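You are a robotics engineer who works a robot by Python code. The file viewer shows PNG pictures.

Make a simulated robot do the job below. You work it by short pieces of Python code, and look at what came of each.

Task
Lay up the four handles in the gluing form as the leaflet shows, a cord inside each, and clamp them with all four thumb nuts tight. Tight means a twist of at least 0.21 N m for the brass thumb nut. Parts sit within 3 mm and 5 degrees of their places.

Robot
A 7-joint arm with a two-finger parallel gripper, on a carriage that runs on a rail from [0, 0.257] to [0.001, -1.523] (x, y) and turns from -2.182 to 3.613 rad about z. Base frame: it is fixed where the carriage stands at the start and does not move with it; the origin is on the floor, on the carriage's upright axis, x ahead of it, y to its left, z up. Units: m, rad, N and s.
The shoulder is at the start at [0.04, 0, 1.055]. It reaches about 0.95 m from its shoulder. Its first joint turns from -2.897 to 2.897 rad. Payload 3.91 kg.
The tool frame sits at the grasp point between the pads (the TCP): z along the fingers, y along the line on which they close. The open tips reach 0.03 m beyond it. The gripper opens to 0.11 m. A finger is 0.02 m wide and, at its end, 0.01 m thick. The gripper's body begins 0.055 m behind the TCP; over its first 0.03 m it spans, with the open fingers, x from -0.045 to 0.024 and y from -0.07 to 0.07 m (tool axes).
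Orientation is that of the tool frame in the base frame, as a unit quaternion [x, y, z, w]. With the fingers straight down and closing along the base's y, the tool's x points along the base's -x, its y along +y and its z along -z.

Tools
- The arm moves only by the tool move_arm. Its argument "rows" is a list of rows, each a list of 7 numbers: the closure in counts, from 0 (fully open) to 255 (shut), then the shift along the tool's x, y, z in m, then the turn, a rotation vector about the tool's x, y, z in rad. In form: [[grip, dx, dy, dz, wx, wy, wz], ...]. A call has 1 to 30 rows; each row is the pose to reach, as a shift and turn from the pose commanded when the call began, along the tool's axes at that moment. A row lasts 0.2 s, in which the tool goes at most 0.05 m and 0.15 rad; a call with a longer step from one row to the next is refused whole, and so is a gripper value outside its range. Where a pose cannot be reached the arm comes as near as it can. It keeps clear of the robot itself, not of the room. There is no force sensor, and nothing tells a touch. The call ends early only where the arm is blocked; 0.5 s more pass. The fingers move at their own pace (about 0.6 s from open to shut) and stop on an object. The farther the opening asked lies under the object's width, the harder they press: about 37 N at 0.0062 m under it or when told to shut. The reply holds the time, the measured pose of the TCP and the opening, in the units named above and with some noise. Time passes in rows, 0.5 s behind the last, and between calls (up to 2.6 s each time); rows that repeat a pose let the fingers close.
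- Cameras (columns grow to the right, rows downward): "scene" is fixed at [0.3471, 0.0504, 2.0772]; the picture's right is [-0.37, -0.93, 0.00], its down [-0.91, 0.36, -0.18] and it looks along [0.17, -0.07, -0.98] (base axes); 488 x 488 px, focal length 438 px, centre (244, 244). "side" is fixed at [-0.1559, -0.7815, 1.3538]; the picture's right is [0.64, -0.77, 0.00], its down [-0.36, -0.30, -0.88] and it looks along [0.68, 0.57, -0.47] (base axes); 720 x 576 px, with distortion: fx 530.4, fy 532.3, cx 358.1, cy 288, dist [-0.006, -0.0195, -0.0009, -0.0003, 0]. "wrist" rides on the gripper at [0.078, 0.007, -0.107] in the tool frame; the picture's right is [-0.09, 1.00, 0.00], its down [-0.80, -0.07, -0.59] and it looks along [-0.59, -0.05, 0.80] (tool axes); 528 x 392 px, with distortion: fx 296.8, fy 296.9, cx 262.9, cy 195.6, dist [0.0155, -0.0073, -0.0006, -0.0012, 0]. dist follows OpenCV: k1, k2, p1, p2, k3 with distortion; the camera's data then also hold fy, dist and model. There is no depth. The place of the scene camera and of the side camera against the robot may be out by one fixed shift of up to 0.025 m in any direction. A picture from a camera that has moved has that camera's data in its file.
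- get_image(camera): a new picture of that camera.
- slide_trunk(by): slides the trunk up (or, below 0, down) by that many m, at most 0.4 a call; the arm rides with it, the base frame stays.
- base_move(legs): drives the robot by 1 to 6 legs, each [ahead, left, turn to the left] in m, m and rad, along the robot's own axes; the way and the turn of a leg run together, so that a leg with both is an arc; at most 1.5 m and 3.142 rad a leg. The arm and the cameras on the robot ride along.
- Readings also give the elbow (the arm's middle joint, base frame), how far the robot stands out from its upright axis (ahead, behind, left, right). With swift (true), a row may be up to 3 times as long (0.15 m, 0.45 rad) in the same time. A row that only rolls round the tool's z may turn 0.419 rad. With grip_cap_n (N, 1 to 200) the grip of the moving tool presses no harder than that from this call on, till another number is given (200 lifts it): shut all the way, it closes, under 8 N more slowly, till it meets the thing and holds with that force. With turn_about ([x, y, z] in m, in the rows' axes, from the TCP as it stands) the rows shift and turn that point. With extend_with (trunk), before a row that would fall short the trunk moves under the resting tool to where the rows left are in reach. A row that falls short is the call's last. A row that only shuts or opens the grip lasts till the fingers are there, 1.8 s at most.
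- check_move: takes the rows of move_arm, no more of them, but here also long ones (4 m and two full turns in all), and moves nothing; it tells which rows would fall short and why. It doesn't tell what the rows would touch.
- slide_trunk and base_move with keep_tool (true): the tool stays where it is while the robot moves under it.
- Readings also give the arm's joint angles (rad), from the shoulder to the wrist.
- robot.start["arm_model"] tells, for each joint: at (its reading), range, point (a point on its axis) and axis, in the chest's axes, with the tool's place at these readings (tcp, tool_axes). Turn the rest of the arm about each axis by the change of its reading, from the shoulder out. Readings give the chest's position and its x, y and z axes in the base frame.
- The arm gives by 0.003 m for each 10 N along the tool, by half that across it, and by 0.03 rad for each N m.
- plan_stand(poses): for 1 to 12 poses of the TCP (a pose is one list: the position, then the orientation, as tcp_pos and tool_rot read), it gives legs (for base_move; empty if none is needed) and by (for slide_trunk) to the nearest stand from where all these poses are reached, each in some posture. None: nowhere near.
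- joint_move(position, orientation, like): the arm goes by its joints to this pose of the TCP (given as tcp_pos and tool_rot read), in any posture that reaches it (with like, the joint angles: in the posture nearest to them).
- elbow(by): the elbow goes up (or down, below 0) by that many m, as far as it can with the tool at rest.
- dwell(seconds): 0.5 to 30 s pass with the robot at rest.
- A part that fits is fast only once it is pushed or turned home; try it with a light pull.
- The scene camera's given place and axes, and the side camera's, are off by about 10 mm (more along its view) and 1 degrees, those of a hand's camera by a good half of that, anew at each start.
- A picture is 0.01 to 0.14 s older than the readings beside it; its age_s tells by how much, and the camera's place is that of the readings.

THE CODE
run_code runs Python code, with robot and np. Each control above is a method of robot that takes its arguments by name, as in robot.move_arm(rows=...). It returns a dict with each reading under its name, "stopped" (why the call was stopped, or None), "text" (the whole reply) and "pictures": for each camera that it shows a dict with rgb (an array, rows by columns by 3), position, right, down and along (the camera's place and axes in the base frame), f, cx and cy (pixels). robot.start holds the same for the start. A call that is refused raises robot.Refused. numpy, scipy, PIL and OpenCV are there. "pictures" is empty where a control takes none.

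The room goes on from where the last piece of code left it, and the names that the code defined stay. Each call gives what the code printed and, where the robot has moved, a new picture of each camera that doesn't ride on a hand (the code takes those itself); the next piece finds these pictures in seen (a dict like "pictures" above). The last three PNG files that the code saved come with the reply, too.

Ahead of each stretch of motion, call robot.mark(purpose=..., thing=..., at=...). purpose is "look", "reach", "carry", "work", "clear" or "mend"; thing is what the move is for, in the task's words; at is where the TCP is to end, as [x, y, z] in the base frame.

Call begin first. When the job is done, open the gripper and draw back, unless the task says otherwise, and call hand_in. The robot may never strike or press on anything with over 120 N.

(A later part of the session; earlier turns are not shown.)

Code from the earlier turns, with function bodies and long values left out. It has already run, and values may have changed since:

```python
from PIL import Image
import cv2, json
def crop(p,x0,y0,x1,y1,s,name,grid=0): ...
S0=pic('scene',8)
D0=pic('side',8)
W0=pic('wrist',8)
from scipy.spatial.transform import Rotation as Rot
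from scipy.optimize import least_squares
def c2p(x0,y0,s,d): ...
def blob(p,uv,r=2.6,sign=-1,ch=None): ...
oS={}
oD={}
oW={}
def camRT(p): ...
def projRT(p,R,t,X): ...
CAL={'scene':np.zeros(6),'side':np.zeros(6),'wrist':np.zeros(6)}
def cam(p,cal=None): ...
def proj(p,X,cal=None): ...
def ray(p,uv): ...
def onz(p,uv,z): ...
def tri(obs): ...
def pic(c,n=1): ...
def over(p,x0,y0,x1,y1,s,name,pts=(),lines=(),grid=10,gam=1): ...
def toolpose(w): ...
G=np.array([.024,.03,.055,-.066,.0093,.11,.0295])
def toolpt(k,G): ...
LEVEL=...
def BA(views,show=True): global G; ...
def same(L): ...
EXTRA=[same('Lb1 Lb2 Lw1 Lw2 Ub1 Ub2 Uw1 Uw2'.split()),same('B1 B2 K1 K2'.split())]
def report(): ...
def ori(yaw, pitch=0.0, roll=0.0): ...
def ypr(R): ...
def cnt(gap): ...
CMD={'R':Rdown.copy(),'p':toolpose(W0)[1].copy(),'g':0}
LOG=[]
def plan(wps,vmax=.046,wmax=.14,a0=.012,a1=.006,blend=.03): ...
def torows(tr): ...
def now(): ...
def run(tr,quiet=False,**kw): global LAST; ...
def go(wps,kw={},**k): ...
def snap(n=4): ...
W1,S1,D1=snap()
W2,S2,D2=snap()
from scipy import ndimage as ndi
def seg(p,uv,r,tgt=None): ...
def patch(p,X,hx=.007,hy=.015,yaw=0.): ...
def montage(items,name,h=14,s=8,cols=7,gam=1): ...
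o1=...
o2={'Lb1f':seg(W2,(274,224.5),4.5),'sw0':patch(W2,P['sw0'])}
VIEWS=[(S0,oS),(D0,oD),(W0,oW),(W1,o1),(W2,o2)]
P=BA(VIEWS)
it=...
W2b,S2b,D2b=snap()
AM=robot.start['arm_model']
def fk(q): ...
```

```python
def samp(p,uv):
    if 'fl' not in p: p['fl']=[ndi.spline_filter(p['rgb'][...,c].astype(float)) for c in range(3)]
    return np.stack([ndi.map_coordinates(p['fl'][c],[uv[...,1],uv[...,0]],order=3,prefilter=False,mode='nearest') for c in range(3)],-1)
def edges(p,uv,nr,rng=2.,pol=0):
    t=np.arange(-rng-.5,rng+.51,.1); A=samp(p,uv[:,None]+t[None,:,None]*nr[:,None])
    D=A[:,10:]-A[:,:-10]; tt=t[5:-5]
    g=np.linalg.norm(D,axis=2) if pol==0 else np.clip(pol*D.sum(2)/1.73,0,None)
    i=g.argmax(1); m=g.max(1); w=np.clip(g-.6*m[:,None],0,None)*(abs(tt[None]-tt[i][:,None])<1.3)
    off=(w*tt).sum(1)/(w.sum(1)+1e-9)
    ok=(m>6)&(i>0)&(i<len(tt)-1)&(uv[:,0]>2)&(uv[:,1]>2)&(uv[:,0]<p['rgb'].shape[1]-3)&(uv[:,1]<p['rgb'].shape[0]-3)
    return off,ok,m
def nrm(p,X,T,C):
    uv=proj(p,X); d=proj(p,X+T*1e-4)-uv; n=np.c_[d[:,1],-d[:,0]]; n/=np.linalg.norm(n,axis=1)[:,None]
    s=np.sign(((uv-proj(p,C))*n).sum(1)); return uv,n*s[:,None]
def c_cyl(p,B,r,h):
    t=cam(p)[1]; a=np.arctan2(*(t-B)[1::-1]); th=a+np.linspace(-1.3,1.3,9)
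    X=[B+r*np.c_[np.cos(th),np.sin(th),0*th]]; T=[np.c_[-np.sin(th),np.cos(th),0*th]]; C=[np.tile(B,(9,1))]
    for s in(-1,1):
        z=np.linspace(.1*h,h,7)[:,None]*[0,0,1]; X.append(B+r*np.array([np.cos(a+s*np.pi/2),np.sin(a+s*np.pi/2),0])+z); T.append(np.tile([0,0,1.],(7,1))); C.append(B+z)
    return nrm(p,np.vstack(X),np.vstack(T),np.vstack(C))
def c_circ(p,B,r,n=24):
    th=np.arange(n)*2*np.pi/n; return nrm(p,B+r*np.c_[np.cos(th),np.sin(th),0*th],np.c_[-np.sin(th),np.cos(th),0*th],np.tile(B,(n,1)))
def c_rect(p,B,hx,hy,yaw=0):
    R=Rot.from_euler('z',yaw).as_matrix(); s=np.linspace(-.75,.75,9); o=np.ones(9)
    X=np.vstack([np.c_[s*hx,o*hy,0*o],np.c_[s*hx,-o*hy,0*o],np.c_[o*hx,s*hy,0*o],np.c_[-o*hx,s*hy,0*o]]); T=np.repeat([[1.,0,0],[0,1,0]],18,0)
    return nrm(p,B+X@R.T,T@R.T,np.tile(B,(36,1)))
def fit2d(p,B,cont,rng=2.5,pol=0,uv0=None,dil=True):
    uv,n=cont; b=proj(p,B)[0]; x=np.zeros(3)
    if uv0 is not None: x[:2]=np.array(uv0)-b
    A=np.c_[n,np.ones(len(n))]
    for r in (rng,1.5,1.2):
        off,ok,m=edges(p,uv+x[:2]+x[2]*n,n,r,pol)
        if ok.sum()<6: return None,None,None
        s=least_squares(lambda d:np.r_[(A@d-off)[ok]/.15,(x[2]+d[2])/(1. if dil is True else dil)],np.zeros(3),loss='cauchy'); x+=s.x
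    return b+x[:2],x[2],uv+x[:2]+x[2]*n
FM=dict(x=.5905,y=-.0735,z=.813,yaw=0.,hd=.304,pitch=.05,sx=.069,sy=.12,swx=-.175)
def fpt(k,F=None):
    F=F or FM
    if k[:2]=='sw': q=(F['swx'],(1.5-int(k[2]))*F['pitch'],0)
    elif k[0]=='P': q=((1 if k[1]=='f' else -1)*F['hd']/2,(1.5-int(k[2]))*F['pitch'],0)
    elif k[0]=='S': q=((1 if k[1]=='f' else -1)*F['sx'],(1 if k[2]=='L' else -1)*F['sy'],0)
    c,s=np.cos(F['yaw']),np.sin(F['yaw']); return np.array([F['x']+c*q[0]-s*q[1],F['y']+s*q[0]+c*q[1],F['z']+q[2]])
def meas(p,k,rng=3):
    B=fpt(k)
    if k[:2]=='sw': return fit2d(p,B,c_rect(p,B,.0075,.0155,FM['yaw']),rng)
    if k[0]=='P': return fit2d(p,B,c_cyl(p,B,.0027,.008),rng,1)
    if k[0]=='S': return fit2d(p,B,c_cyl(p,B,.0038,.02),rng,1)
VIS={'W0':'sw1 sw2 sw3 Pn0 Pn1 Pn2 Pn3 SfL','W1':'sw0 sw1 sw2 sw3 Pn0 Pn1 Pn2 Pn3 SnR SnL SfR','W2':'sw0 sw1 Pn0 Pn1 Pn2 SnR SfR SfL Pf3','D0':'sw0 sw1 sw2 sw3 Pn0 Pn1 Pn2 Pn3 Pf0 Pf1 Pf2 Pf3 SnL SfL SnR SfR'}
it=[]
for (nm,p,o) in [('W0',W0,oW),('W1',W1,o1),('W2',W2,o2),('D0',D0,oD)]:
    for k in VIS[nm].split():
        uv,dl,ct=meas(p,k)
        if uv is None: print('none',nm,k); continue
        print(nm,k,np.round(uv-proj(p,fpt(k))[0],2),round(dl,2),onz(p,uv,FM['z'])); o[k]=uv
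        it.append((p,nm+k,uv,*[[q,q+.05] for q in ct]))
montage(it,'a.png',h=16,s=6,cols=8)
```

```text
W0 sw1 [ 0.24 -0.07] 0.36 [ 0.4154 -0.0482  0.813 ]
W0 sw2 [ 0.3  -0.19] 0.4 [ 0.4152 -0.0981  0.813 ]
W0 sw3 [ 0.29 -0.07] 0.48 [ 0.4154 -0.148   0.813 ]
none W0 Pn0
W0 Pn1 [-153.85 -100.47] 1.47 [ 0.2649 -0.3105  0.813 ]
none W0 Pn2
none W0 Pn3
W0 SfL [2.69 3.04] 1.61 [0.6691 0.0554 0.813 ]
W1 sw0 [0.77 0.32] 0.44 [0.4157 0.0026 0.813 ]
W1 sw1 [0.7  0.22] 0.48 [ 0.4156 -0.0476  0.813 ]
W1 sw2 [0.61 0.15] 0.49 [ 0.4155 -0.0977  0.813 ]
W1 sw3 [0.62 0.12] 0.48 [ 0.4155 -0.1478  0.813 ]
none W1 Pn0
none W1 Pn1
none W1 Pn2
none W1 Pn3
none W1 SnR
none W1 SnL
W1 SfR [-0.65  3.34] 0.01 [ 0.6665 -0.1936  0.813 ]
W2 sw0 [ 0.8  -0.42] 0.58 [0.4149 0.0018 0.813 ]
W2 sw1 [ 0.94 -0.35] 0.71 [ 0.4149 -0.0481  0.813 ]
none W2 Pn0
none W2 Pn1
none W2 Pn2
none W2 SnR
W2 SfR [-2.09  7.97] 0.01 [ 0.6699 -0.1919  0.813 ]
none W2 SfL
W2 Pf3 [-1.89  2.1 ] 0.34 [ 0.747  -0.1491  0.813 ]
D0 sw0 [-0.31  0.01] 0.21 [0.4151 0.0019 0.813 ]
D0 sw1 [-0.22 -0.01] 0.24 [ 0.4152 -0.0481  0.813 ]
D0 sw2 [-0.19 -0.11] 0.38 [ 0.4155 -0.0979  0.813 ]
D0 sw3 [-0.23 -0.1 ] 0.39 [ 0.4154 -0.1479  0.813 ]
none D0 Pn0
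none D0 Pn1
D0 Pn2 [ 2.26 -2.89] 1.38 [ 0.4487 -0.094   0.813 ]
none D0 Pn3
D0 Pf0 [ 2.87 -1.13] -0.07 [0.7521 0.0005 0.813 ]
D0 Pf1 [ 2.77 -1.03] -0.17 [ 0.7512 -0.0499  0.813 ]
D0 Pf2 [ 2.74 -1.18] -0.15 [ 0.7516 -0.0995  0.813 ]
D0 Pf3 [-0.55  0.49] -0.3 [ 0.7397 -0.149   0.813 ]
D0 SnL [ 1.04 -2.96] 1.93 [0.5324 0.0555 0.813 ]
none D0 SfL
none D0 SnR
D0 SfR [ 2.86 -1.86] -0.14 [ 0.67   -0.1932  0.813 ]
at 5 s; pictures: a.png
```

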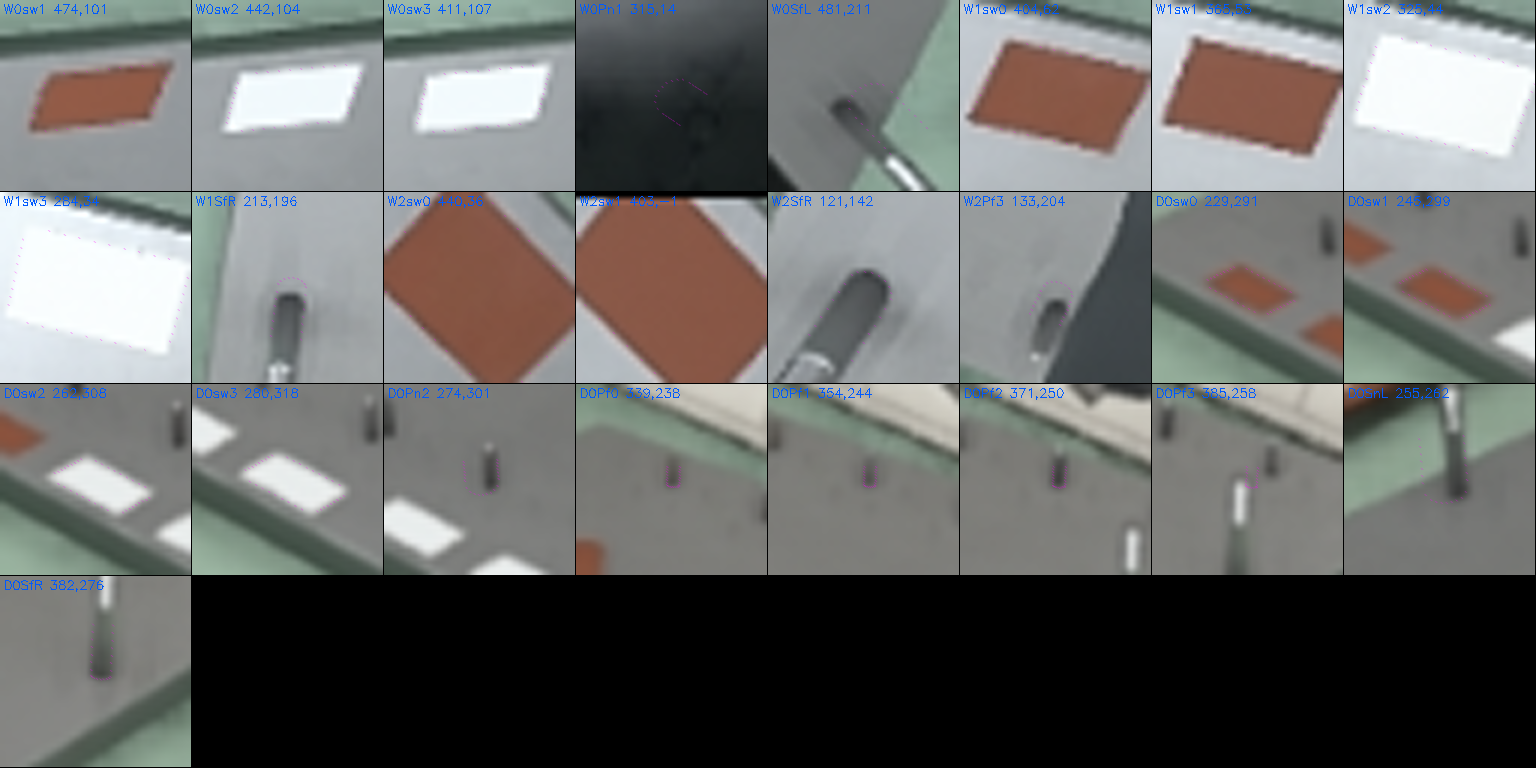

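```python
FM.update(x=.599,y=-.073,swx=-.1836,sx=.071)
def fit2d(p,B,cont,rng=2.5,pol=0,uv0=None,dil=True):
    uv,n=cont; b=proj(p,B)[0]; x=np.zeros(3)
    if uv0 is not None: x[:2]=np.array(uv0)-b
    A=np.c_[n,np.ones(len(n))]
    for r in (rng,1.5,1.2):
        off,ok,m=edges(p,uv+x[:2]+x[2]*n,n,r,pol)
        if ok.sum()<6: return None,None,None
        s=least_squares(lambda d:np.r_[(A@d-off)[ok]/.2,(x[2]+d[2])/(1. if dil is True else dil),d[:2]/5],np.zeros(3),loss='soft_l1'); x+=s.x
    return b+x[:2],x[2],uv+x[:2]+x[2]*n
def meas(p,k,rng=3):
    B=fpt(k)
    if k[:2]=='sw': return fit2d(p,B,c_rect(p,B,.008,.016,FM['yaw']),rng)
    if k[0]=='P': return fit2d(p,B,c_cyl(p,B,.0028,.008),rng,1)
    if k[0]=='S': return fit2d(p,B,c_cyl(p,B,.0038,.02),rng,1)
def montage(items,name,h=14,s=8,cols=7,gam=1):
    tiles=[]
    for p,lab,uv,*more in items:
        x0=int(round(uv[0]))-h; y0=int(round(uv[1]))-h
        im=np.pad(p['rgb'],((80,80),(80,80),(0,0)))[max(0,y0+80):y0+80+2*h,max(0,x0+80):x0+80+2*h]
        if im.shape[:2]!=(2*h,2*h): im=np.zeros((2*h,2*h,3),np.uint8)
        a=cv2.resize((255*(im/255.)**gam).astype(np.uint8),None,fx=s,fy=s,interpolation=cv2.INTER_CUBIC)
        T=lambda q:(np.asarray(q)+.5-[x0,y0])*s-.5
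        if not more: cv2.circle(a,tuple((T(uv)*16).astype(int)),32,(255,0,255),1,cv2.LINE_AA,4)
        for L in more:
            for q in L: cv2.circle(a,tuple((T(q)*16).astype(int)),14,(255,0,255),-1,cv2.LINE_AA,4)
        cv2.putText(a,f'{lab} {x0},{y0}',(3,13),0,.42,(0,90,255),1); a[-1]=0; a[:,-1]=0; tiles.append(a)
    while len(tiles)%cols: tiles.append(tiles[0]*0)
    Image.fromarray(np.vstack([np.hstack(tiles[i:i+cols]) for i in range(0,len(tiles),cols)])).save(name)
it=[]
for (nm,p,o) in [('W0',W0,oW),('W1',W1,o1),('W2',W2,o2),('D0',D0,oD)]:
    for k in VIS[nm].split():
        o.pop(k,None)
        uv,dl,ct=meas(p,k)
        if uv is None: print('none',nm,k); continue
        print(nm,k,np.round(uv-proj(p,fpt(k))[0],2),round(dl,2),onz(p,uv,FM['z'])); o[k]=uv
        it.append((p,nm+k,uv,ct))
montage(it,'a.png',h=16,s=6,cols=8)
```

```text
W0 sw1 [-0.08  0.01] 0.08 [ 0.4154 -0.0481  0.813 ]
W0 sw2 [-0.02 -0.11] 0.11 [ 0.4152 -0.0981  0.813 ]
W0 sw3 [-0.03  0.03] 0.19 [ 0.4155 -0.148   0.813 ]
W0 Pn0 [-0.7   1.22] -0.24 [0.4492 0.0017 0.813 ]
W0 Pn1 [-0.51  1.2 ] -0.35 [ 0.4492 -0.0481  0.813 ]
W0 Pn2 [-0.52  1.18] -0.3 [ 0.4491 -0.0983  0.813 ]
W0 Pn3 [-0.47  1.13] -0.34 [ 0.4491 -0.1483  0.813 ]
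W0 SfL [-0.42  0.39] 0.07 [0.6711 0.0465 0.813 ]
W1 sw0 [0.32 0.33] 0.02 [0.4157 0.0026 0.813 ]
W1 sw1 [0.27 0.24] 0.04 [ 0.4156 -0.0476  0.813 ]
W1 sw2 [0.19 0.14] 0.05 [ 0.4155 -0.0977  0.813 ]
W1 sw3 [0.18 0.13] 0.02 [ 0.4155 -0.1478  0.813 ]
W1 Pn0 [-0.66  2.21] -0.38 [0.4498 0.0026 0.813 ]
W1 Pn1 [-0.63  2.16] -0.41 [ 0.4497 -0.0477  0.813 ]
W1 Pn2 [-0.5   2.29] -0.39 [ 0.4497 -0.0977  0.813 ]
W1 Pn3 [-0.36  2.22] -0.41 [ 0.4496 -0.1478  0.813 ]
W1 SnR [-0.42  2.8 ] 0.19 [ 0.5321 -0.1929  0.813 ]
W1 SnL [-1.03  2.45] 0.07 [0.5321 0.0475 0.813 ]
W1 SfR [-0.28  1.  ] 0.08 [ 0.6722 -0.1932  0.813 ]
W2 sw0 [ 0.34 -0.62] 0.01 [0.4149 0.0018 0.813 ]
W2 sw1 [ 0.58 -0.48] -0.02 [ 0.4149 -0.0479  0.813 ]
W2 Pn0 [-1.77  1.4 ] -0.54 [0.4487 0.0017 0.813 ]
W2 Pn1 [-1.69  1.82] -0.63 [ 0.4488 -0.0481  0.813 ]
W2 Pn2 [-1.26  2.43] -0.64 [ 0.4488 -0.0977  0.813 ]
W2 SnR [-0.42  3.69] 0.24 [ 0.5307 -0.1921  0.813 ]
W2 SfR [1.09 0.21] 0.07 [ 0.6696 -0.192   0.813 ]
W2 SfL [-0.03 -0.87] -0.13 [0.6687 0.0459 0.813 ]
W2 Pf3 [ 0.47 -0.32] -0.65 [ 0.7502 -0.1477  0.813 ]
D0 sw0 [-2.86 -0.04] 1.27 [0.4117 0.0064 0.813 ]
D0 sw1 [-2.8   0.01] 1.31 [ 0.4117 -0.0439  0.813 ]
D0 sw2 [ 0.02 -0.03] 0.21 [ 0.4155 -0.0979  0.813 ]
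D0 sw3 [ 0.   -0.02] 0.2 [ 0.4155 -0.1479  0.813 ]
D0 Pn0 [ 0.9  -0.46] -0.24 [0.4495 0.0021 0.813 ]
D0 Pn1 [ 0.93 -0.23] -0.29 [ 0.4488 -0.0487  0.813 ]
D0 Pn2 [ 0.94 -0.16] -0.39 [ 0.4486 -0.099   0.813 ]
D0 Pn3 [ 0.91 -0.19] -0.4 [ 0.4486 -0.1488  0.813 ]
D0 Pf0 [0.73 0.04] -0.1 [0.752  0.0005 0.813 ]
D0 Pf1 [0.66 0.21] -0.21 [ 0.7512 -0.0499  0.813 ]
D0 Pf2 [0.65 0.09] -0.18 [ 0.7516 -0.0994  0.813 ]
D0 Pf3 [ 0.78 -0.03] -0.25 [ 0.7523 -0.1492  0.813 ]
D0 SnL [ 1.14 -0.31] -0.15 [0.5307 0.0462 0.813 ]
D0 SfL [0.52 0.17] -0.11 [0.6702 0.0454 0.813 ]
D0 SnR [ 0.98 -0.57] 0.01 [ 0.5309 -0.1931  0.813 ]
D0 SfR [ 0.26 -0.06] 0.03 [ 0.6706 -0.1933  0.813 ]
at 5 s; pictures: a.png
```

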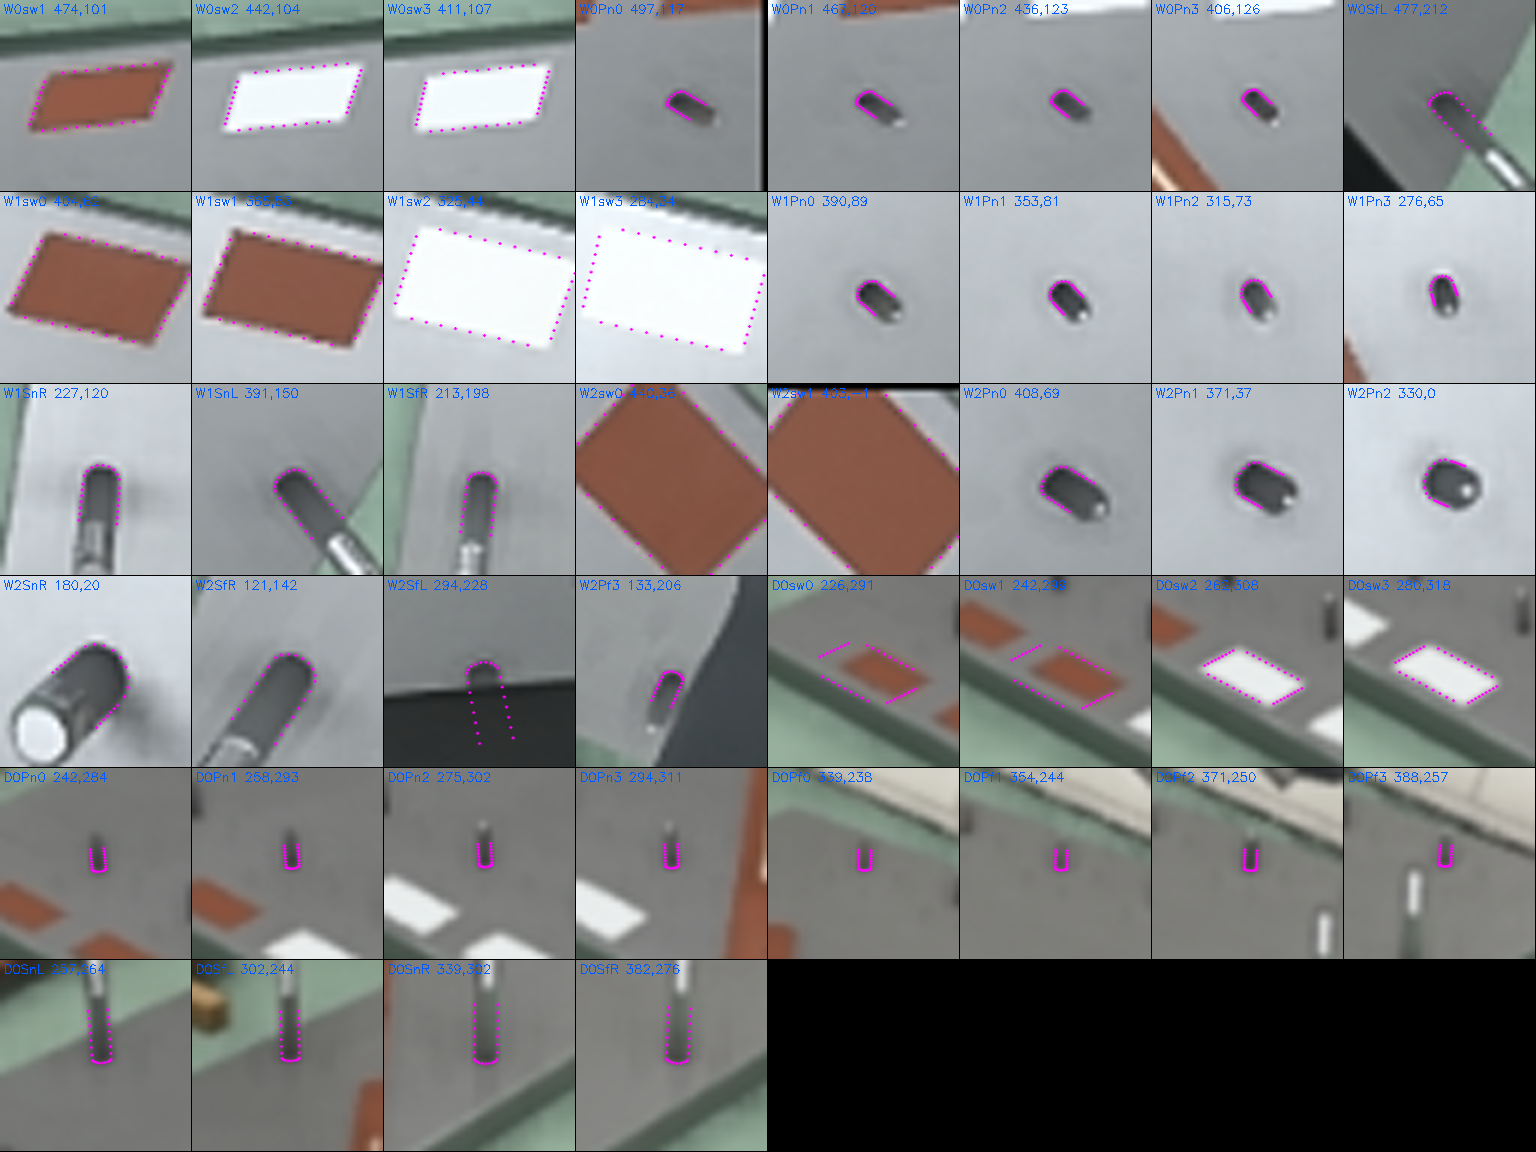

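```python
def meas(p,k,rng=2):
    B=fpt(k)
    if k[:2]=='sw': return fit2d(p,B,c_rect(p,B,.008,.016,FM['yaw']),rng,dil=.3)
    if k[0]=='P': return fit2d(p,B,c_cyl(p,B,.0023,.008),rng,1)
    if k[0]=='S': return fit2d(p,B,c_cyl(p,B,.0039,.02),rng,1)
FM.update(x=.6005,swx=-.185,sx=.07,hd=.302)
VIS['W2']=VIS['W2'].replace(' SfL','')
o2.pop('SfL',None)
for (nm,p,o) in [('W0',W0,oW),('W1',W1,o1),('W2',W2,o2),('D0',D0,oD)]:
    for k in VIS[nm].split(): o[k]=meas(p,k,1.5 if nm=='D0' else 2.5)[0]
for o in (oS,oD,oW,o1,o2):
    for k in [k for k in o if k[0]=='c']: o.pop(k)
for k in ('sw0','sw1'): oS[k]=meas(S0,k,1.5)[0]
# holes by their rims
for p,o,k in [(W1,o1,'Lb1n'),(W2,o2,'Lb1f'),(W0,oW,'Lb1n'),(W1,o1,'Lb2n')]:
    print(k,o[k],fit2d(p,P[k],c_circ(p,P[k],.0033),1.5,uv0=o[k])[:2])
def toolX(p,k): return p['tool'][0]@toolpt(k,G)+p['tool'][1]
SCR=['@s+b','@s+a','@s-a','@s-b']
oD1={k:blob(D1,proj(D1,toolX(D1,k))[0],2.3) for k in SCR}; oD2={k:blob(D2,proj(D2,toolX(D2,k))[0],2.3) for k in SCR}
for p,o in((D1,oD1),(D2,oD2)): print([np.round(np.array(o[k])-proj(p,toolX(p,k))[0],2) for k in o])
montage([(D1,k,oD1[k]) for k in SCR]+[(D2,k,oD2[k]) for k in SCR],'a.png',h=8,s=14,cols=4,gam=.5)
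FK_=['x','y','z','yaw','hd','pitch','sx','sy','swx']
isF=lambda k:k[:2]=='sw' or k[0] in 'PS'
def BA(views,sp=.001,sr=.003,show=True):
    global G
    names=sorted({k for p,o in views for k in o if k[0]!='@' and not isF(k) and sum(k in o2 for _,o2 in views)>1})
    ix={k:i for i,k in enumerate(names)}
    X0=np.array([tri([(p,o[k]) for p,o in views if k in o]) for k in names])
    keys=[]; 
    for p,o in views:
        key=tuple(p['tool'][1])
        if key not in keys: keys.append(key)
    ki=[keys.index(tuple(p['tool'][1])) for p,o in views]; nk=len(keys)
    base=[camRT(p) for p,o in views]
    def un(x): return {'scene':x[:6],'side':x[6:12],'wrist':x[12:18]},x[18:25],dict(zip(FK_,x[25:34])),x[34:34+6*nk].reshape(-1,6),x[34+6*nk:].reshape(-1,3)
    def f(x,det=False):
        cal,g,F,E,X=un(x); r=[]
        Rs={c:Rot.from_rotvec(cal[c][3:]).as_matrix() for c in cal}; RE=Rot.from_rotvec(E[:,3:]).as_matrix()
        for (p,o),(R,t),j in zip(views,base,ki):
            Rt,pt=p['tool']; Rt2=RE[j]@Rt; pt2=pt+E[j,:3]
            if p['cam']=='wrist': R=RE[j]@R; t=RE[j]@(t-pt)+pt2
            ks=[k for k in o if k in ix or k[0]=='@' or isF(k)]
            XX=np.array([X[ix[k]] if k in ix else fpt(k,F) if isF(k) else Rt2@toolpt(k,g)+pt2 for k in ks])
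            sg=np.array([.4 if k[0]=='@' else .12 if isF(k) else .2 for k in ks])[:,None]
            e=projRT(p,R@Rs[p['cam']],t+R@cal[p['cam']][:3],XX)-np.array([o[k] for k in ks])
            if det: print(p['cam'],j,'rms',np.round(np.sqrt((e**2).mean()),2),{k:np.round(v,1).tolist() for k,v in zip(ks,e) if np.hypot(*v)>.4})
            r.append((e/sg).ravel())
        r+=[x[:3]/.015,x[3:6]/.015,x[6:9]/.015,x[9:12]/.015,x[12:15]/.005,x[15:18]/.008,(g[4:]-[.0093,.11,.0295])/[.0005,.0004,.0007]]
        r+=[E[0,:3]/1e-4,E[0,3:]/2e-4,E[1:,:3].ravel()/sp,E[1:,3:].ravel()/sr]
        for L in LEVEL:
            z=X[[ix[k] for k in L if k in ix],2]
            if len(z)>1: r.append((z-z.mean())/.0002)
        Pd=lambda k:X[ix[k]]
        for fn in EXTRA: r.append(np.atleast_1d(fn(Pd)))
        r.append([(np.linalg.norm(Pd('Lb2f')-Pd('Lb2n'))-F['hd'])/.0002,(np.linalg.norm(Pd('B1f')-Pd('B1n'))-2*F['sy'])/.0002])
        return np.concatenate(r)
    s=least_squares(f,np.r_[CAL['scene'],CAL['side'],CAL['wrist'],G,[FM[k] for k in FK_],np.zeros(6*nk),X0.ravel()],loss='soft_l1',x_scale=.01)
    cal,G,F,E,X=un(s.x); CAL.update(cal); FM.update(F)
    sd=np.sqrt(np.diag(np.linalg.pinv(s.jac.T@s.jac)))
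    if show:
        f(s.x,True); print(cal,G,'cost',s.cost,len(s.fun)-len(s.x),'\n',{k:round(float(v),5) for k,v in F.items()},'\nsd',sd[25:34],'\npose corr mm/mrad\n',np.round(E*1e3,1))
    return dict(zip(names,X)),E
VIEWS=[(S0,oS),(D0,oD),(W0,oW),(W1,o1),(W2,o2),(D1,oD1),(D2,oD2)]
P,E=BA(VIEWS,1e-4,2e-4); print(P['Lb1f'],P['Lb1n'])
P,E=BA(VIEWS); print(P['Lb1f'],P['Lb1n'])
```

```text
Lb1n [243.7448  55.5311] (array([243.811 ,  55.5092]), np.float64(-0.3895742392729154))
Lb1f [274.0449 224.8328] (array([274.1007, 224.1255]), np.float64(-0.6769501743232157))
Lb1n (387.25, 137.125) (array([387.016 , 137.0613]), np.float64(-0.4724718653483858))
Lb2n [516.9946 106.7192] (array([516.9672, 106.7431]), np.float64(-0.08931643986586092))
[array([0.32, 0.11]), array([0.15, 0.62]), array([0.09, 0.4 ]), array([-0.04,  0.56])]
[array([ 0.58, -0.13]), array([ 0.68, -0.42]), array([0.64, 0.19]), array([0.69, 0.87])]
scene 0 rms 0.13 {'Ub1f': [0.4, 0.0], 'K1f': [0.2, 0.4]}
side 0 rms 0.2 {'Uw1n': [0.1, -0.5], 'Ub2f': [-0.7, 0.0], 'Ub1f': [-0.7, -0.2], 'Lw2f': [-0.2, 0.7], 'Lb1n': [-0.2, 0.5], '@s+a': [-0.0, -0.5]}
wrist 0 rms 0.22 {'@t--': [-0.1, -0.8], '@t-+': [-0.5, 0.8]}
wrist 1 rms 0.13 {'SfR': [0.4, -0.2]}
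wrist 2 rms 0.15 {'Pf3': [-0.1, 0.5]}
side 1 rms 0.19 {}
side 2 rms 0.53 {'@s-a': [-0.0, -0.6], '@s-b': [-0.0, -1.3]}
{'scene': array([-0.0056,  0.0018, -0.0279, -0.0158,  0.0116,  0.0041]), 'side': array([ 0.0002, -0.0136,  0.0151, -0.0091, -0.0063, -0.0141]), 'wrist': array([-0.0008, -0.0011, -0.0083,  0.0042,  0.0105,  0.0121])} [ 0.0223  0.0253  0.0461 -0.0632  0.0096  0.1108  0.0296] cost 99.66294995155778 221 
 {'x': 0.60092, 'y': -0.07252, 'z': 0.8132, 'yaw': 0.00203, 'hd': 0.3044, 'pitch': 0.05005, 'sx': 0.06995, 'sy': 0.11993, 'swx': -0.18622} 
sd [0.0007 0.0004 0.001  0.0011 0.0004 0.0001 0.0001 0.0002 0.0003] 
pose corr mm/mrad
 [[ 0.  -0.  -0.   0.  -0.1  0. ]
 [-0.4  0.1 -0.5  0.   0.4  0.1]
 [ 0.3 -0.1  1.   0.  -0.1 -0.1]]
[ 0.6672 -0.0147  0.8159] [ 0.4329 -0.2094  0.8159]
scene 0 rms 0.13 {'K1f': [0.1, 0.4]}
side 0 rms 0.19 {'Uw1n': [0.1, -0.5], 'Ub2f': [-0.7, 0.0], 'Ub1f': [-0.8, -0.2], 'Lw2f': [-0.2, 0.7]}
wrist 0 rms 0.2 {'Lb1n': [0.4, 0.2], '@t--': [-0.1, -0.9], '@t-+': [-0.5, 0.4]}
wrist 1 rms 0.09 {}
wrist 2 rms 0.07 {}
side 1 rms 0.18 {}
side 2 rms 0.42 {'@s-a': [0.1, -0.4], '@s-b': [0.0, -1.1]}
{'scene': array([-0.0041,  0.0023, -0.0273, -0.0143,  0.0103,  0.0058]), 'side': array([-0.0008, -0.0131,  0.0157, -0.0086, -0.0043, -0.0133]), 'wrist': array([-0.0007, -0.0013, -0.0075,  0.0029,  0.0099,  0.0136])} [ 0.0221  0.0252  0.046  -0.0627  0.0095  0.1103  0.0296] cost 67.89699006873242 221 
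 {'x': 0.60234, 'y': -0.07307, 'z': 0.81295, 'yaw': 0.00016, 'hd': 0.30463, 'pitch': 0.05006, 'sx': 0.07009, 'sy': 0.11999, 'swx': -0.18632} 
sd [0.0011 0.0011 0.0013 0.0015 0.0009 0.0001 0.0002 0.0003 0.0005] 
pose corr mm/mrad
 [[-0.   0.  -0.   0.   0.   0. ]
 [ 0.5 -0.1 -0.4 -0.8  1.9  0.5]
 [ 0.4 -1.6  1.6  3.8 -3.7 -0.5]]
[ 0.6689 -0.0152  0.8161] [ 0.434  -0.2095  0.8161]
at 5 s; pictures: a.png
```

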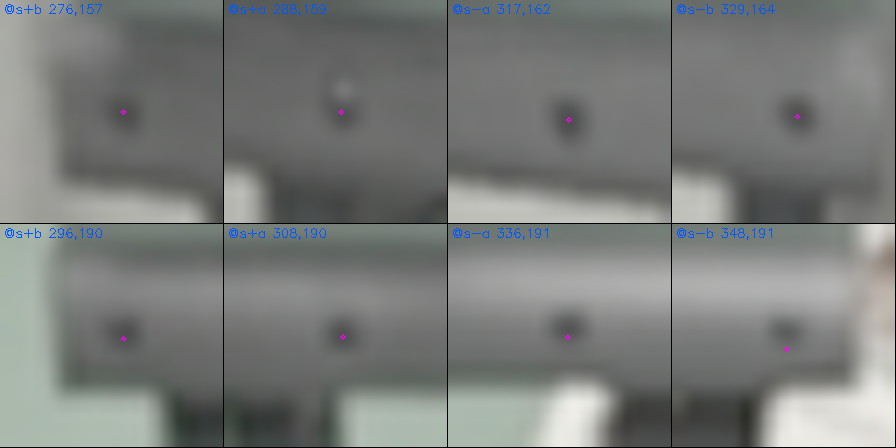

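```python
c=(P['Lb1f']+P['Lb1n'])/2; d=P['Lb1f']-P['Lb1n']; yaw=np.arctan2(d[1],d[0]); print(c,yaw)
robot.mark(purpose='reach',thing='brown lower strip',at=[float(c[0]),float(c[1]),.844])
go([([c[0],c[1],.90],ori(yaw),cnt(.048)),([c[0],c[1],.855],ori(yaw),cnt(.048))])
W3,S3,D3=snap()
def poses(L=None):
    L=L or LOG[-1]; R,p=fk(L[4]['joint angles'])
    print('cmd',L[0],ypr(L[1]),'\n cam',L[2],ypr(L[3]),'\n fk ',p,ypr(R),'\n rd ',np.array(L[4]['tcp_pos']),ypr(Rot.from_quat(L[4]['tool_rot']).as_matrix()))
poses()
for w in (W0,W1,W2,W3): print(seg(w,(354.6,267),12),seg(w,(158.2,281.7),13))
crop(W3,0,0,528,280,3,'a.png',20); crop(D3,270,230,400,360,8,'b.png',10)
```

```text
[ 0.5514 -0.1123  0.8161] 0.6910691141381992
t 7.3 at [ 0.5518 -0.112   0.854 ] ypr [ 0.6904 -0.0013 -0.0002] | err mm [ 0.35  0.35 -1.  ] mrad [-1.   0.8 -0.6] gap 0.0476 q [0.295, 0.702, 0.103, 1.784, -0.108, 0.663, -0.819]
cmd [ 0.5514 -0.1123  0.855 ] [ 0.6911 -0.      0.    ] 
 cam [ 0.5518 -0.112   0.854 ] [ 0.6904 -0.0013 -0.0002] 
 fk  [ 0.551  -0.1126  0.8548] [ 0.6881 -0.0012  0.0016] 
 rd  [ 0.551  -0.112   0.8553] [ 0.6878  0.0012 -0.0026]
[354.8825 267.0857] [158.3288 282.1219]
[354.7203 267.1215] [158.2589 285.4136]
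[354.8442 267.534 ] [158.5737 286.9018]
[354.7175 267.3954] [158.5592 286.9734]
at 7 s; pictures: scene, side, a.png, b.png
```

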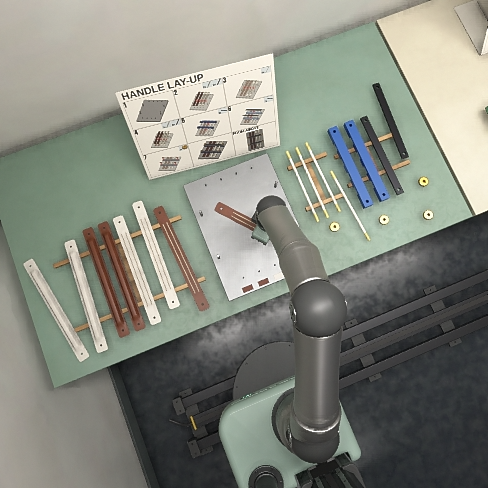

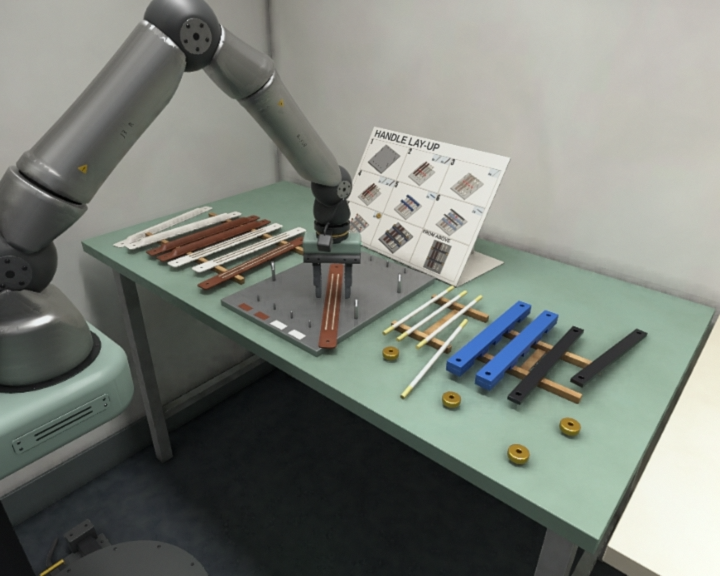

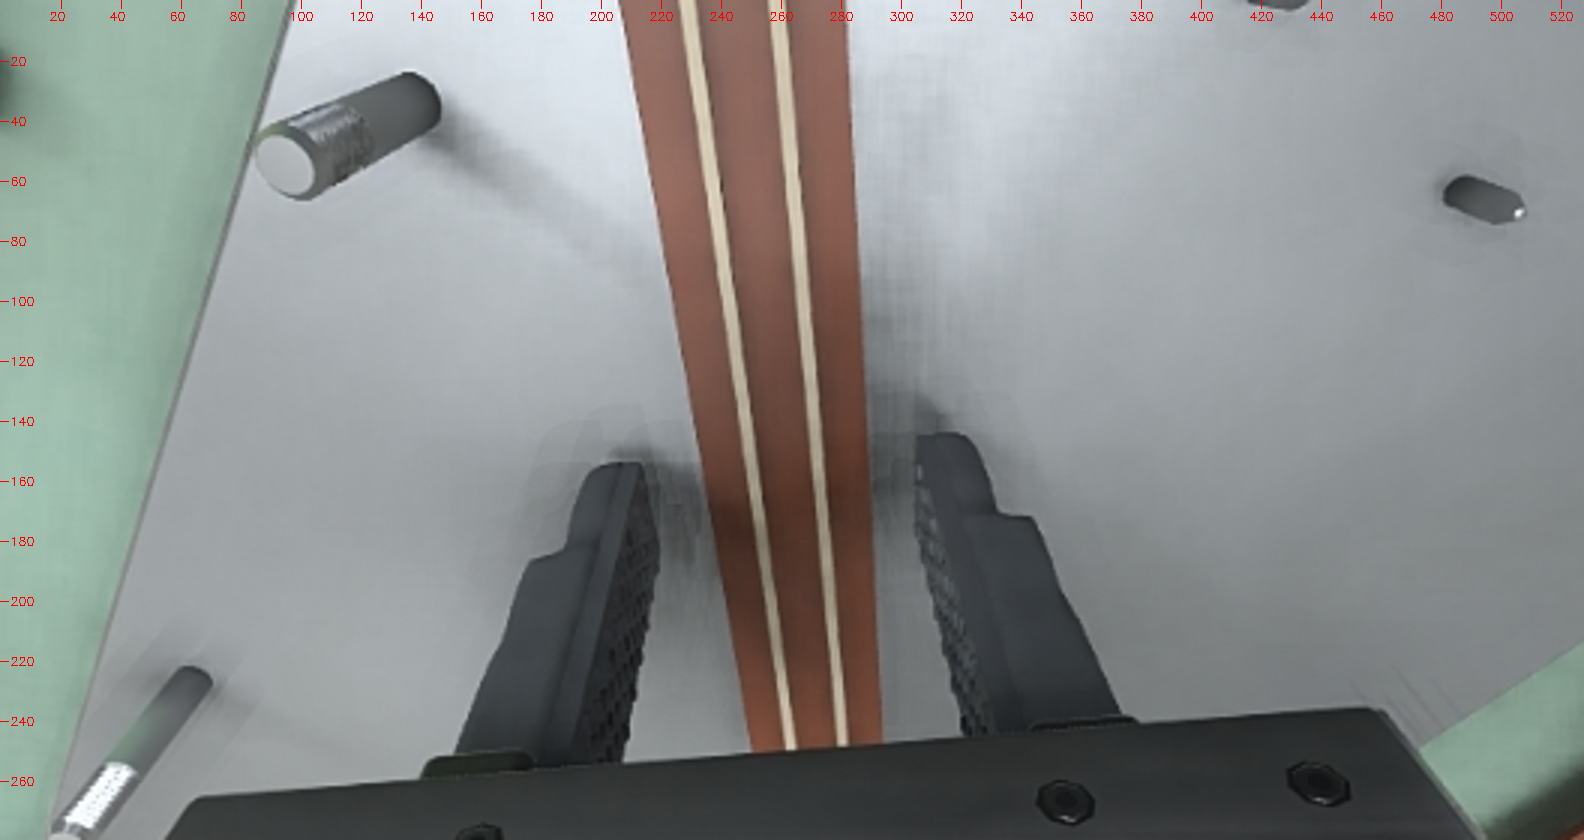

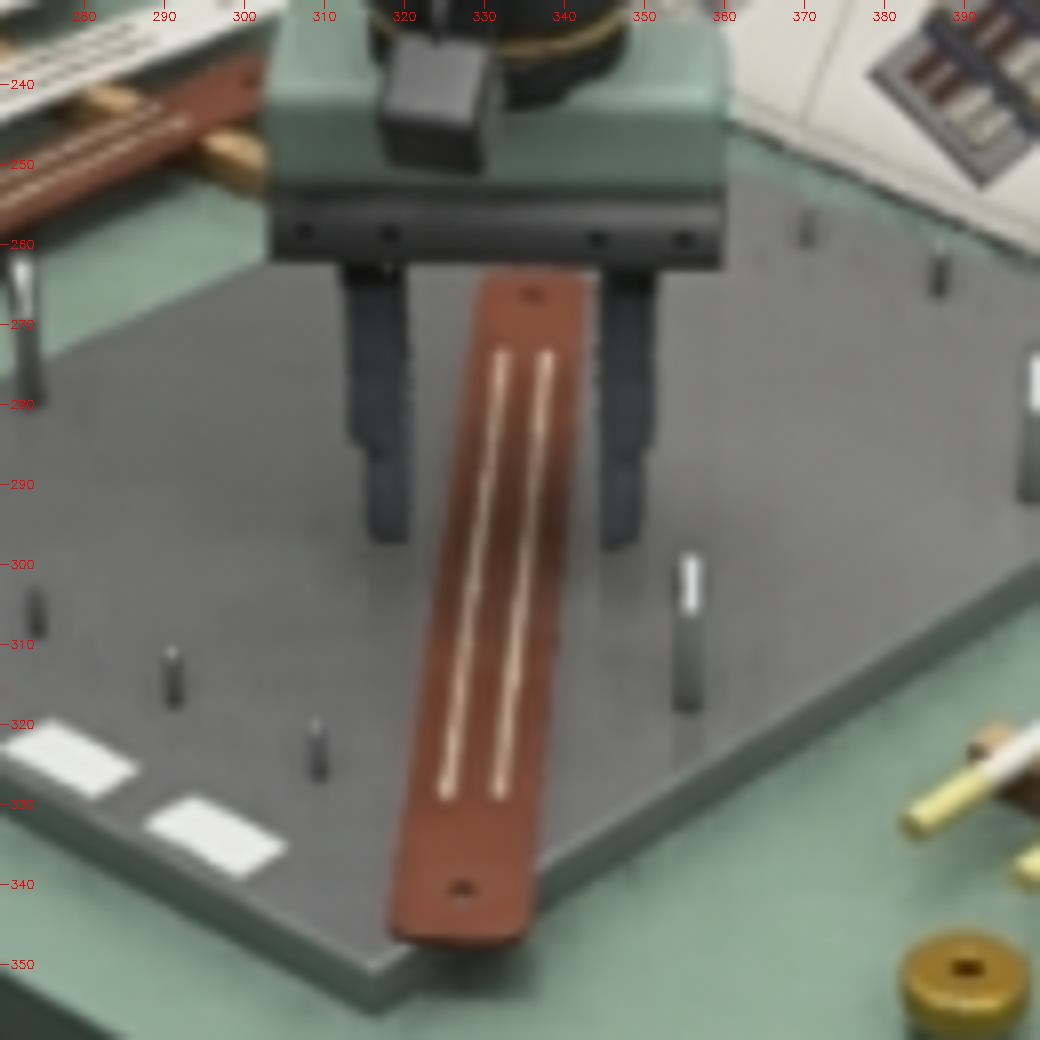

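```python
o3={}; it=[]
for k in ('SnR','SfR','Pn0'):
    uv,dl,ct=meas(W3,k,4); o3[k]=uv; print(k,uv-proj(W3,fpt(k))[0],dl); it.append((W3,k,uv,ct))
def spot(p,uv,r=3):
    # dark gaussian on a sloping ground
    g=p['rgb'].astype(float).mean(2); x0,y0=int(round(uv[0])),int(round(uv[1]))
    Y,X=np.mgrid[y0-r:y0+r+1,x0-r:x0+r+1]; A=g[Y,X]; m=np.hypot(X-uv[0],Y-uv[1])<r+.3
    f=lambda x:(x[3]+x[4]*(X-x0)+x[5]*(Y-y0)-x[2]*np.exp(-((X-x[0])**2/(2*x[6]**2)+(Y-x[1])**2/(2*x[7]**2)))-A)[m]
    return least_squares(f,[uv[0],uv[1],A.max()-A.min(),np.median(A),0,0,1,1]).x[:2]
oD3={}
for p,o in((D0,oD),(D1,oD1),(D2,oD2),(D3,oD3)):
    for k in SCR: o[k]=spot(p,proj(p,toolX(p,k))[0]); it.append((p,k,o[k]))
montage(it,'a.png',h=20,s=5,cols=7,gam=.6)
for k in ('Lb1f','Lb1n','Ub1f','Ub2f','Lw2f','Uw1n','Lb2f','Lb2n','Ub1n','Ub2n'): 
    n=spot(D0,oD[k],2 if k[-1]=='f' else 3); print(k,n-oD[k])
VIEWS=[(S0,oS),(D0,oD),(W0,oW),(W1,o1),(W2,o2),(W3,o3),(D1,oD1),(D2,oD2),(D3,oD3)]
P,E=BA(VIEWS); print(P['Lb1f'],P['Lb1n'])
for L,e in zip(LOG,E[1:]):
    poses(L); print(' BA ',L[2]+e[:3],ypr(Rot.from_rotvec(e[3:]).as_matrix()@L[3]))
```

```text
SnR [ 2.5712 -0.6436] 0.14019496394938027
SfR [ 2.6301 -0.8918] -0.025442696990457783
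Traceback (most recent call last):
  File "code18", line 4, in <module>
    uv,dl,ct=meas(W3,k,4); o3[k]=uv; print(k,uv-proj(W3,fpt(k))[0],dl); it.append((W3,k,uv,ct))
                                             ~~^~~~~~~~~~~~~~~~~~~
TypeError: unsupported operand type(s) for -: 'NoneType' and 'float'
at 7 s; pictures: none, as the robot has not moved
```

```python
def meas(p,k,rng=2,uv0=None):
    B=fpt(k)
    if k[:2]=='sw': return fit2d(p,B,c_rect(p,B,.008,.016,FM['yaw']),rng,uv0=uv0,dil=.3)
    if k[0]=='P': return fit2d(p,B,c_cyl(p,B,.0023,.008),rng,1,uv0=uv0)
    if k[0]=='S': return fit2d(p,B,c_cyl(p,B,.0039,.02),rng,1,uv0=uv0)
for k in ('Pn0','Pn1','Pn2'): print(k,proj(W3,fpt(k)))
o3.pop('Pn0')
uv,dl,ct=meas(W3,'Pn1',3,(487,63.5)); o3['Pn1']=uv; it.append((W3,'Pn1',uv,ct))
def spot(p,uv,r=3):
    g=p['rgb'].astype(float).mean(2); x0,y0=int(round(uv[0])),int(round(uv[1]))
    Y,X=np.mgrid[y0-r:y0+r+1,x0-r:x0+r+1]; A=g[Y,X]; m=np.hypot(X-uv[0],Y-uv[1])<r+.3
    f=lambda x:(x[3]+x[4]*(X-x0)+x[5]*(Y-y0)-x[2]*np.exp(-((X-x[0])**2/(2*x[6]**2)+(Y-x[1])**2/(2*x[7]**2)))-A)[m]
    return least_squares(f,[uv[0],uv[1],A.max()-A.min(),np.median(A),0,0,1,1]).x[:2]
oD3={}
for p,o in((D0,oD),(D1,oD1),(D2,oD2),(D3,oD3)):
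    for k in SCR: o[k]=spot(p,proj(p,toolX(p,k))[0]); it.append((p,k,o[k]))
montage(it,'a.png',h=20,s=5,cols=7,gam=.6)
for k in ('Lb1f','Lb1n','Ub1f','Ub2f','Lw2f','Uw1n','Lb2f','Lb2n','Ub1n','Ub2n'): 
    n=spot(D0,oD[k],2 if k[-1]=='f' else 3); print(k,n-oD[k])
VIEWS=[(S0,oS),(D0,oD),(W0,oW),(W1,o1),(W2,o2),(W3,o3),(D1,oD1),(D2,oD2),(D3,oD3)]
P,E=BA(VIEWS); print(P['Lb1f'],P['Lb1n'])
for L,e in zip(LOG,E[1:]):
    poses(L); print(' BA ',L[2]+e[:3],ypr(Rot.from_rotvec(e[3:]).as_matrix()@L[3]))
```

```text
Pn0 [[537.7472 119.2651]]
Pn1 [[485.3007  64.5986]]
Pn2 [[418.8205  -4.8695]]
Lb1f [0.0164 0.0354]
Lb1n [ 0.0321 -0.046 ]
Ub1f [-1.5347 -0.065 ]
Ub2f [-1.2758 -0.4084]
Lw2f [-0.853   0.9283]
Uw1n [ 0.1853 -0.2146]
Lb2f [-0.3586 -0.0524]
Lb2n [ 0.1283 -0.0583]
Ub1n [-2.2647 -2.1492]
Ub2n [0.0815 0.3203]
scene 0 rms 0.13 {'K1f': [0.1, 0.4]}
side 0 rms 0.19 {'Uw1n': [0.1, -0.5], 'Ub2f': [-0.7, 0.0], 'Ub1f': [-0.8, -0.2], 'Lw2f': [-0.2, 0.7], '@s-b': [-0.0, -0.7]}
wrist 0 rms 0.22 {'Lb1n': [0.4, 0.2], '@t--': [-0.2, -0.9], '@t-+': [-0.7, 0.5]}
wrist 1 rms 0.09 {}
wrist 2 rms 0.08 {}
wrist 3 rms 0.06 {}
side 1 rms 0.32 {'@s-a': [0.4, 0.1], '@s-b': [0.6, 0.1]}
side 2 rms 0.88 {'@s-a': [-2.3, 0.1], '@s-b': [-0.8, 0.1]}
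side 3 rms 11.87 {'@s+b': [6.4, -32.9], '@s-b': [-1.5, -0.2]}
{'scene': array([-0.0046,  0.0023, -0.0281, -0.0145,  0.0103,  0.0051]), 'side': array([-0.0003, -0.0131,  0.0155, -0.0085, -0.005 , -0.0137]), 'wrist': array([-0.0007, -0.0014, -0.0076,  0.0026,  0.0103,  0.0131])} [ 0.0217  0.0254  0.0464 -0.0623  0.0095  0.1103  0.0296] cost 175.95380211293588 235 
 {'x': 0.60238, 'y': -0.07257, 'z': 0.81282, 'yaw': 0.00093, 'hd': 0.30478, 'pitch': 0.05011, 'sx': 0.07017, 'sy': 0.12013, 'swx': -0.18646} 
sd [0.001  0.0008 0.0012 0.0015 0.0007 0.0001 0.0002 0.0003 0.0004] 
pose corr mm/mrad
 [[-0.   0.  -0.   0.   0.   0. ]
 [ 0.5  0.1 -0.3 -0.9  2.2  0.6]
 [ 0.8 -1.3  1.7  3.4 -1.8 -0.2]
 [ 0.8 -0.4  1.   0.5 -0.3 -2.1]]
[ 0.6689 -0.0147  0.8159] [ 0.434  -0.2092  0.8159]
cmd [ 0.44 -0.19  1.07] [ 0.3 -0.   0. ] 
 cam [ 0.4399 -0.19    1.0706] [ 0.3     0.0019 -0.0047] 
 fk  [ 0.4395 -0.1897  1.0703] [ 0.3001  0.0025 -0.0056] 
 rd  [ 0.4384 -0.1893  1.0698] [ 0.2991  0.0011 -0.0062]
 BA  [ 0.4405 -0.1899  1.0703] [ 0.3007 -0.0005 -0.0049]
cmd [ 0.537  -0.1256  0.985 ] [ 0.6914 -0.      0.    ] 
 cam [ 0.5367 -0.125   0.9834] [ 0.6894 -0.0022  0.0002] 
 fk  [ 0.5368 -0.1258  0.9859] [0.6871 0.0003 0.0003] 
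 rd  [ 0.5374 -0.1258  0.9847] [ 0.6878  0.0019 -0.0007]
 BA  [ 0.5375 -0.1263  0.9851] [0.6892 0.0013 0.0017]
cmd [ 0.5514 -0.1123  0.855 ] [ 0.6911 -0.      0.    ] 
 cam [ 0.5518 -0.112   0.854 ] [ 0.6904 -0.0013 -0.0002] 
 fk  [ 0.551  -0.1126  0.8548] [ 0.6881 -0.0012  0.0016] 
 rd  [ 0.551  -0.112   0.8553] [ 0.6878  0.0012 -0.0026]
 BA  [ 0.5526 -0.1124  0.855 ] [ 0.6884 -0.0008  0.    ]
at 7 s; pictures: a.png
```

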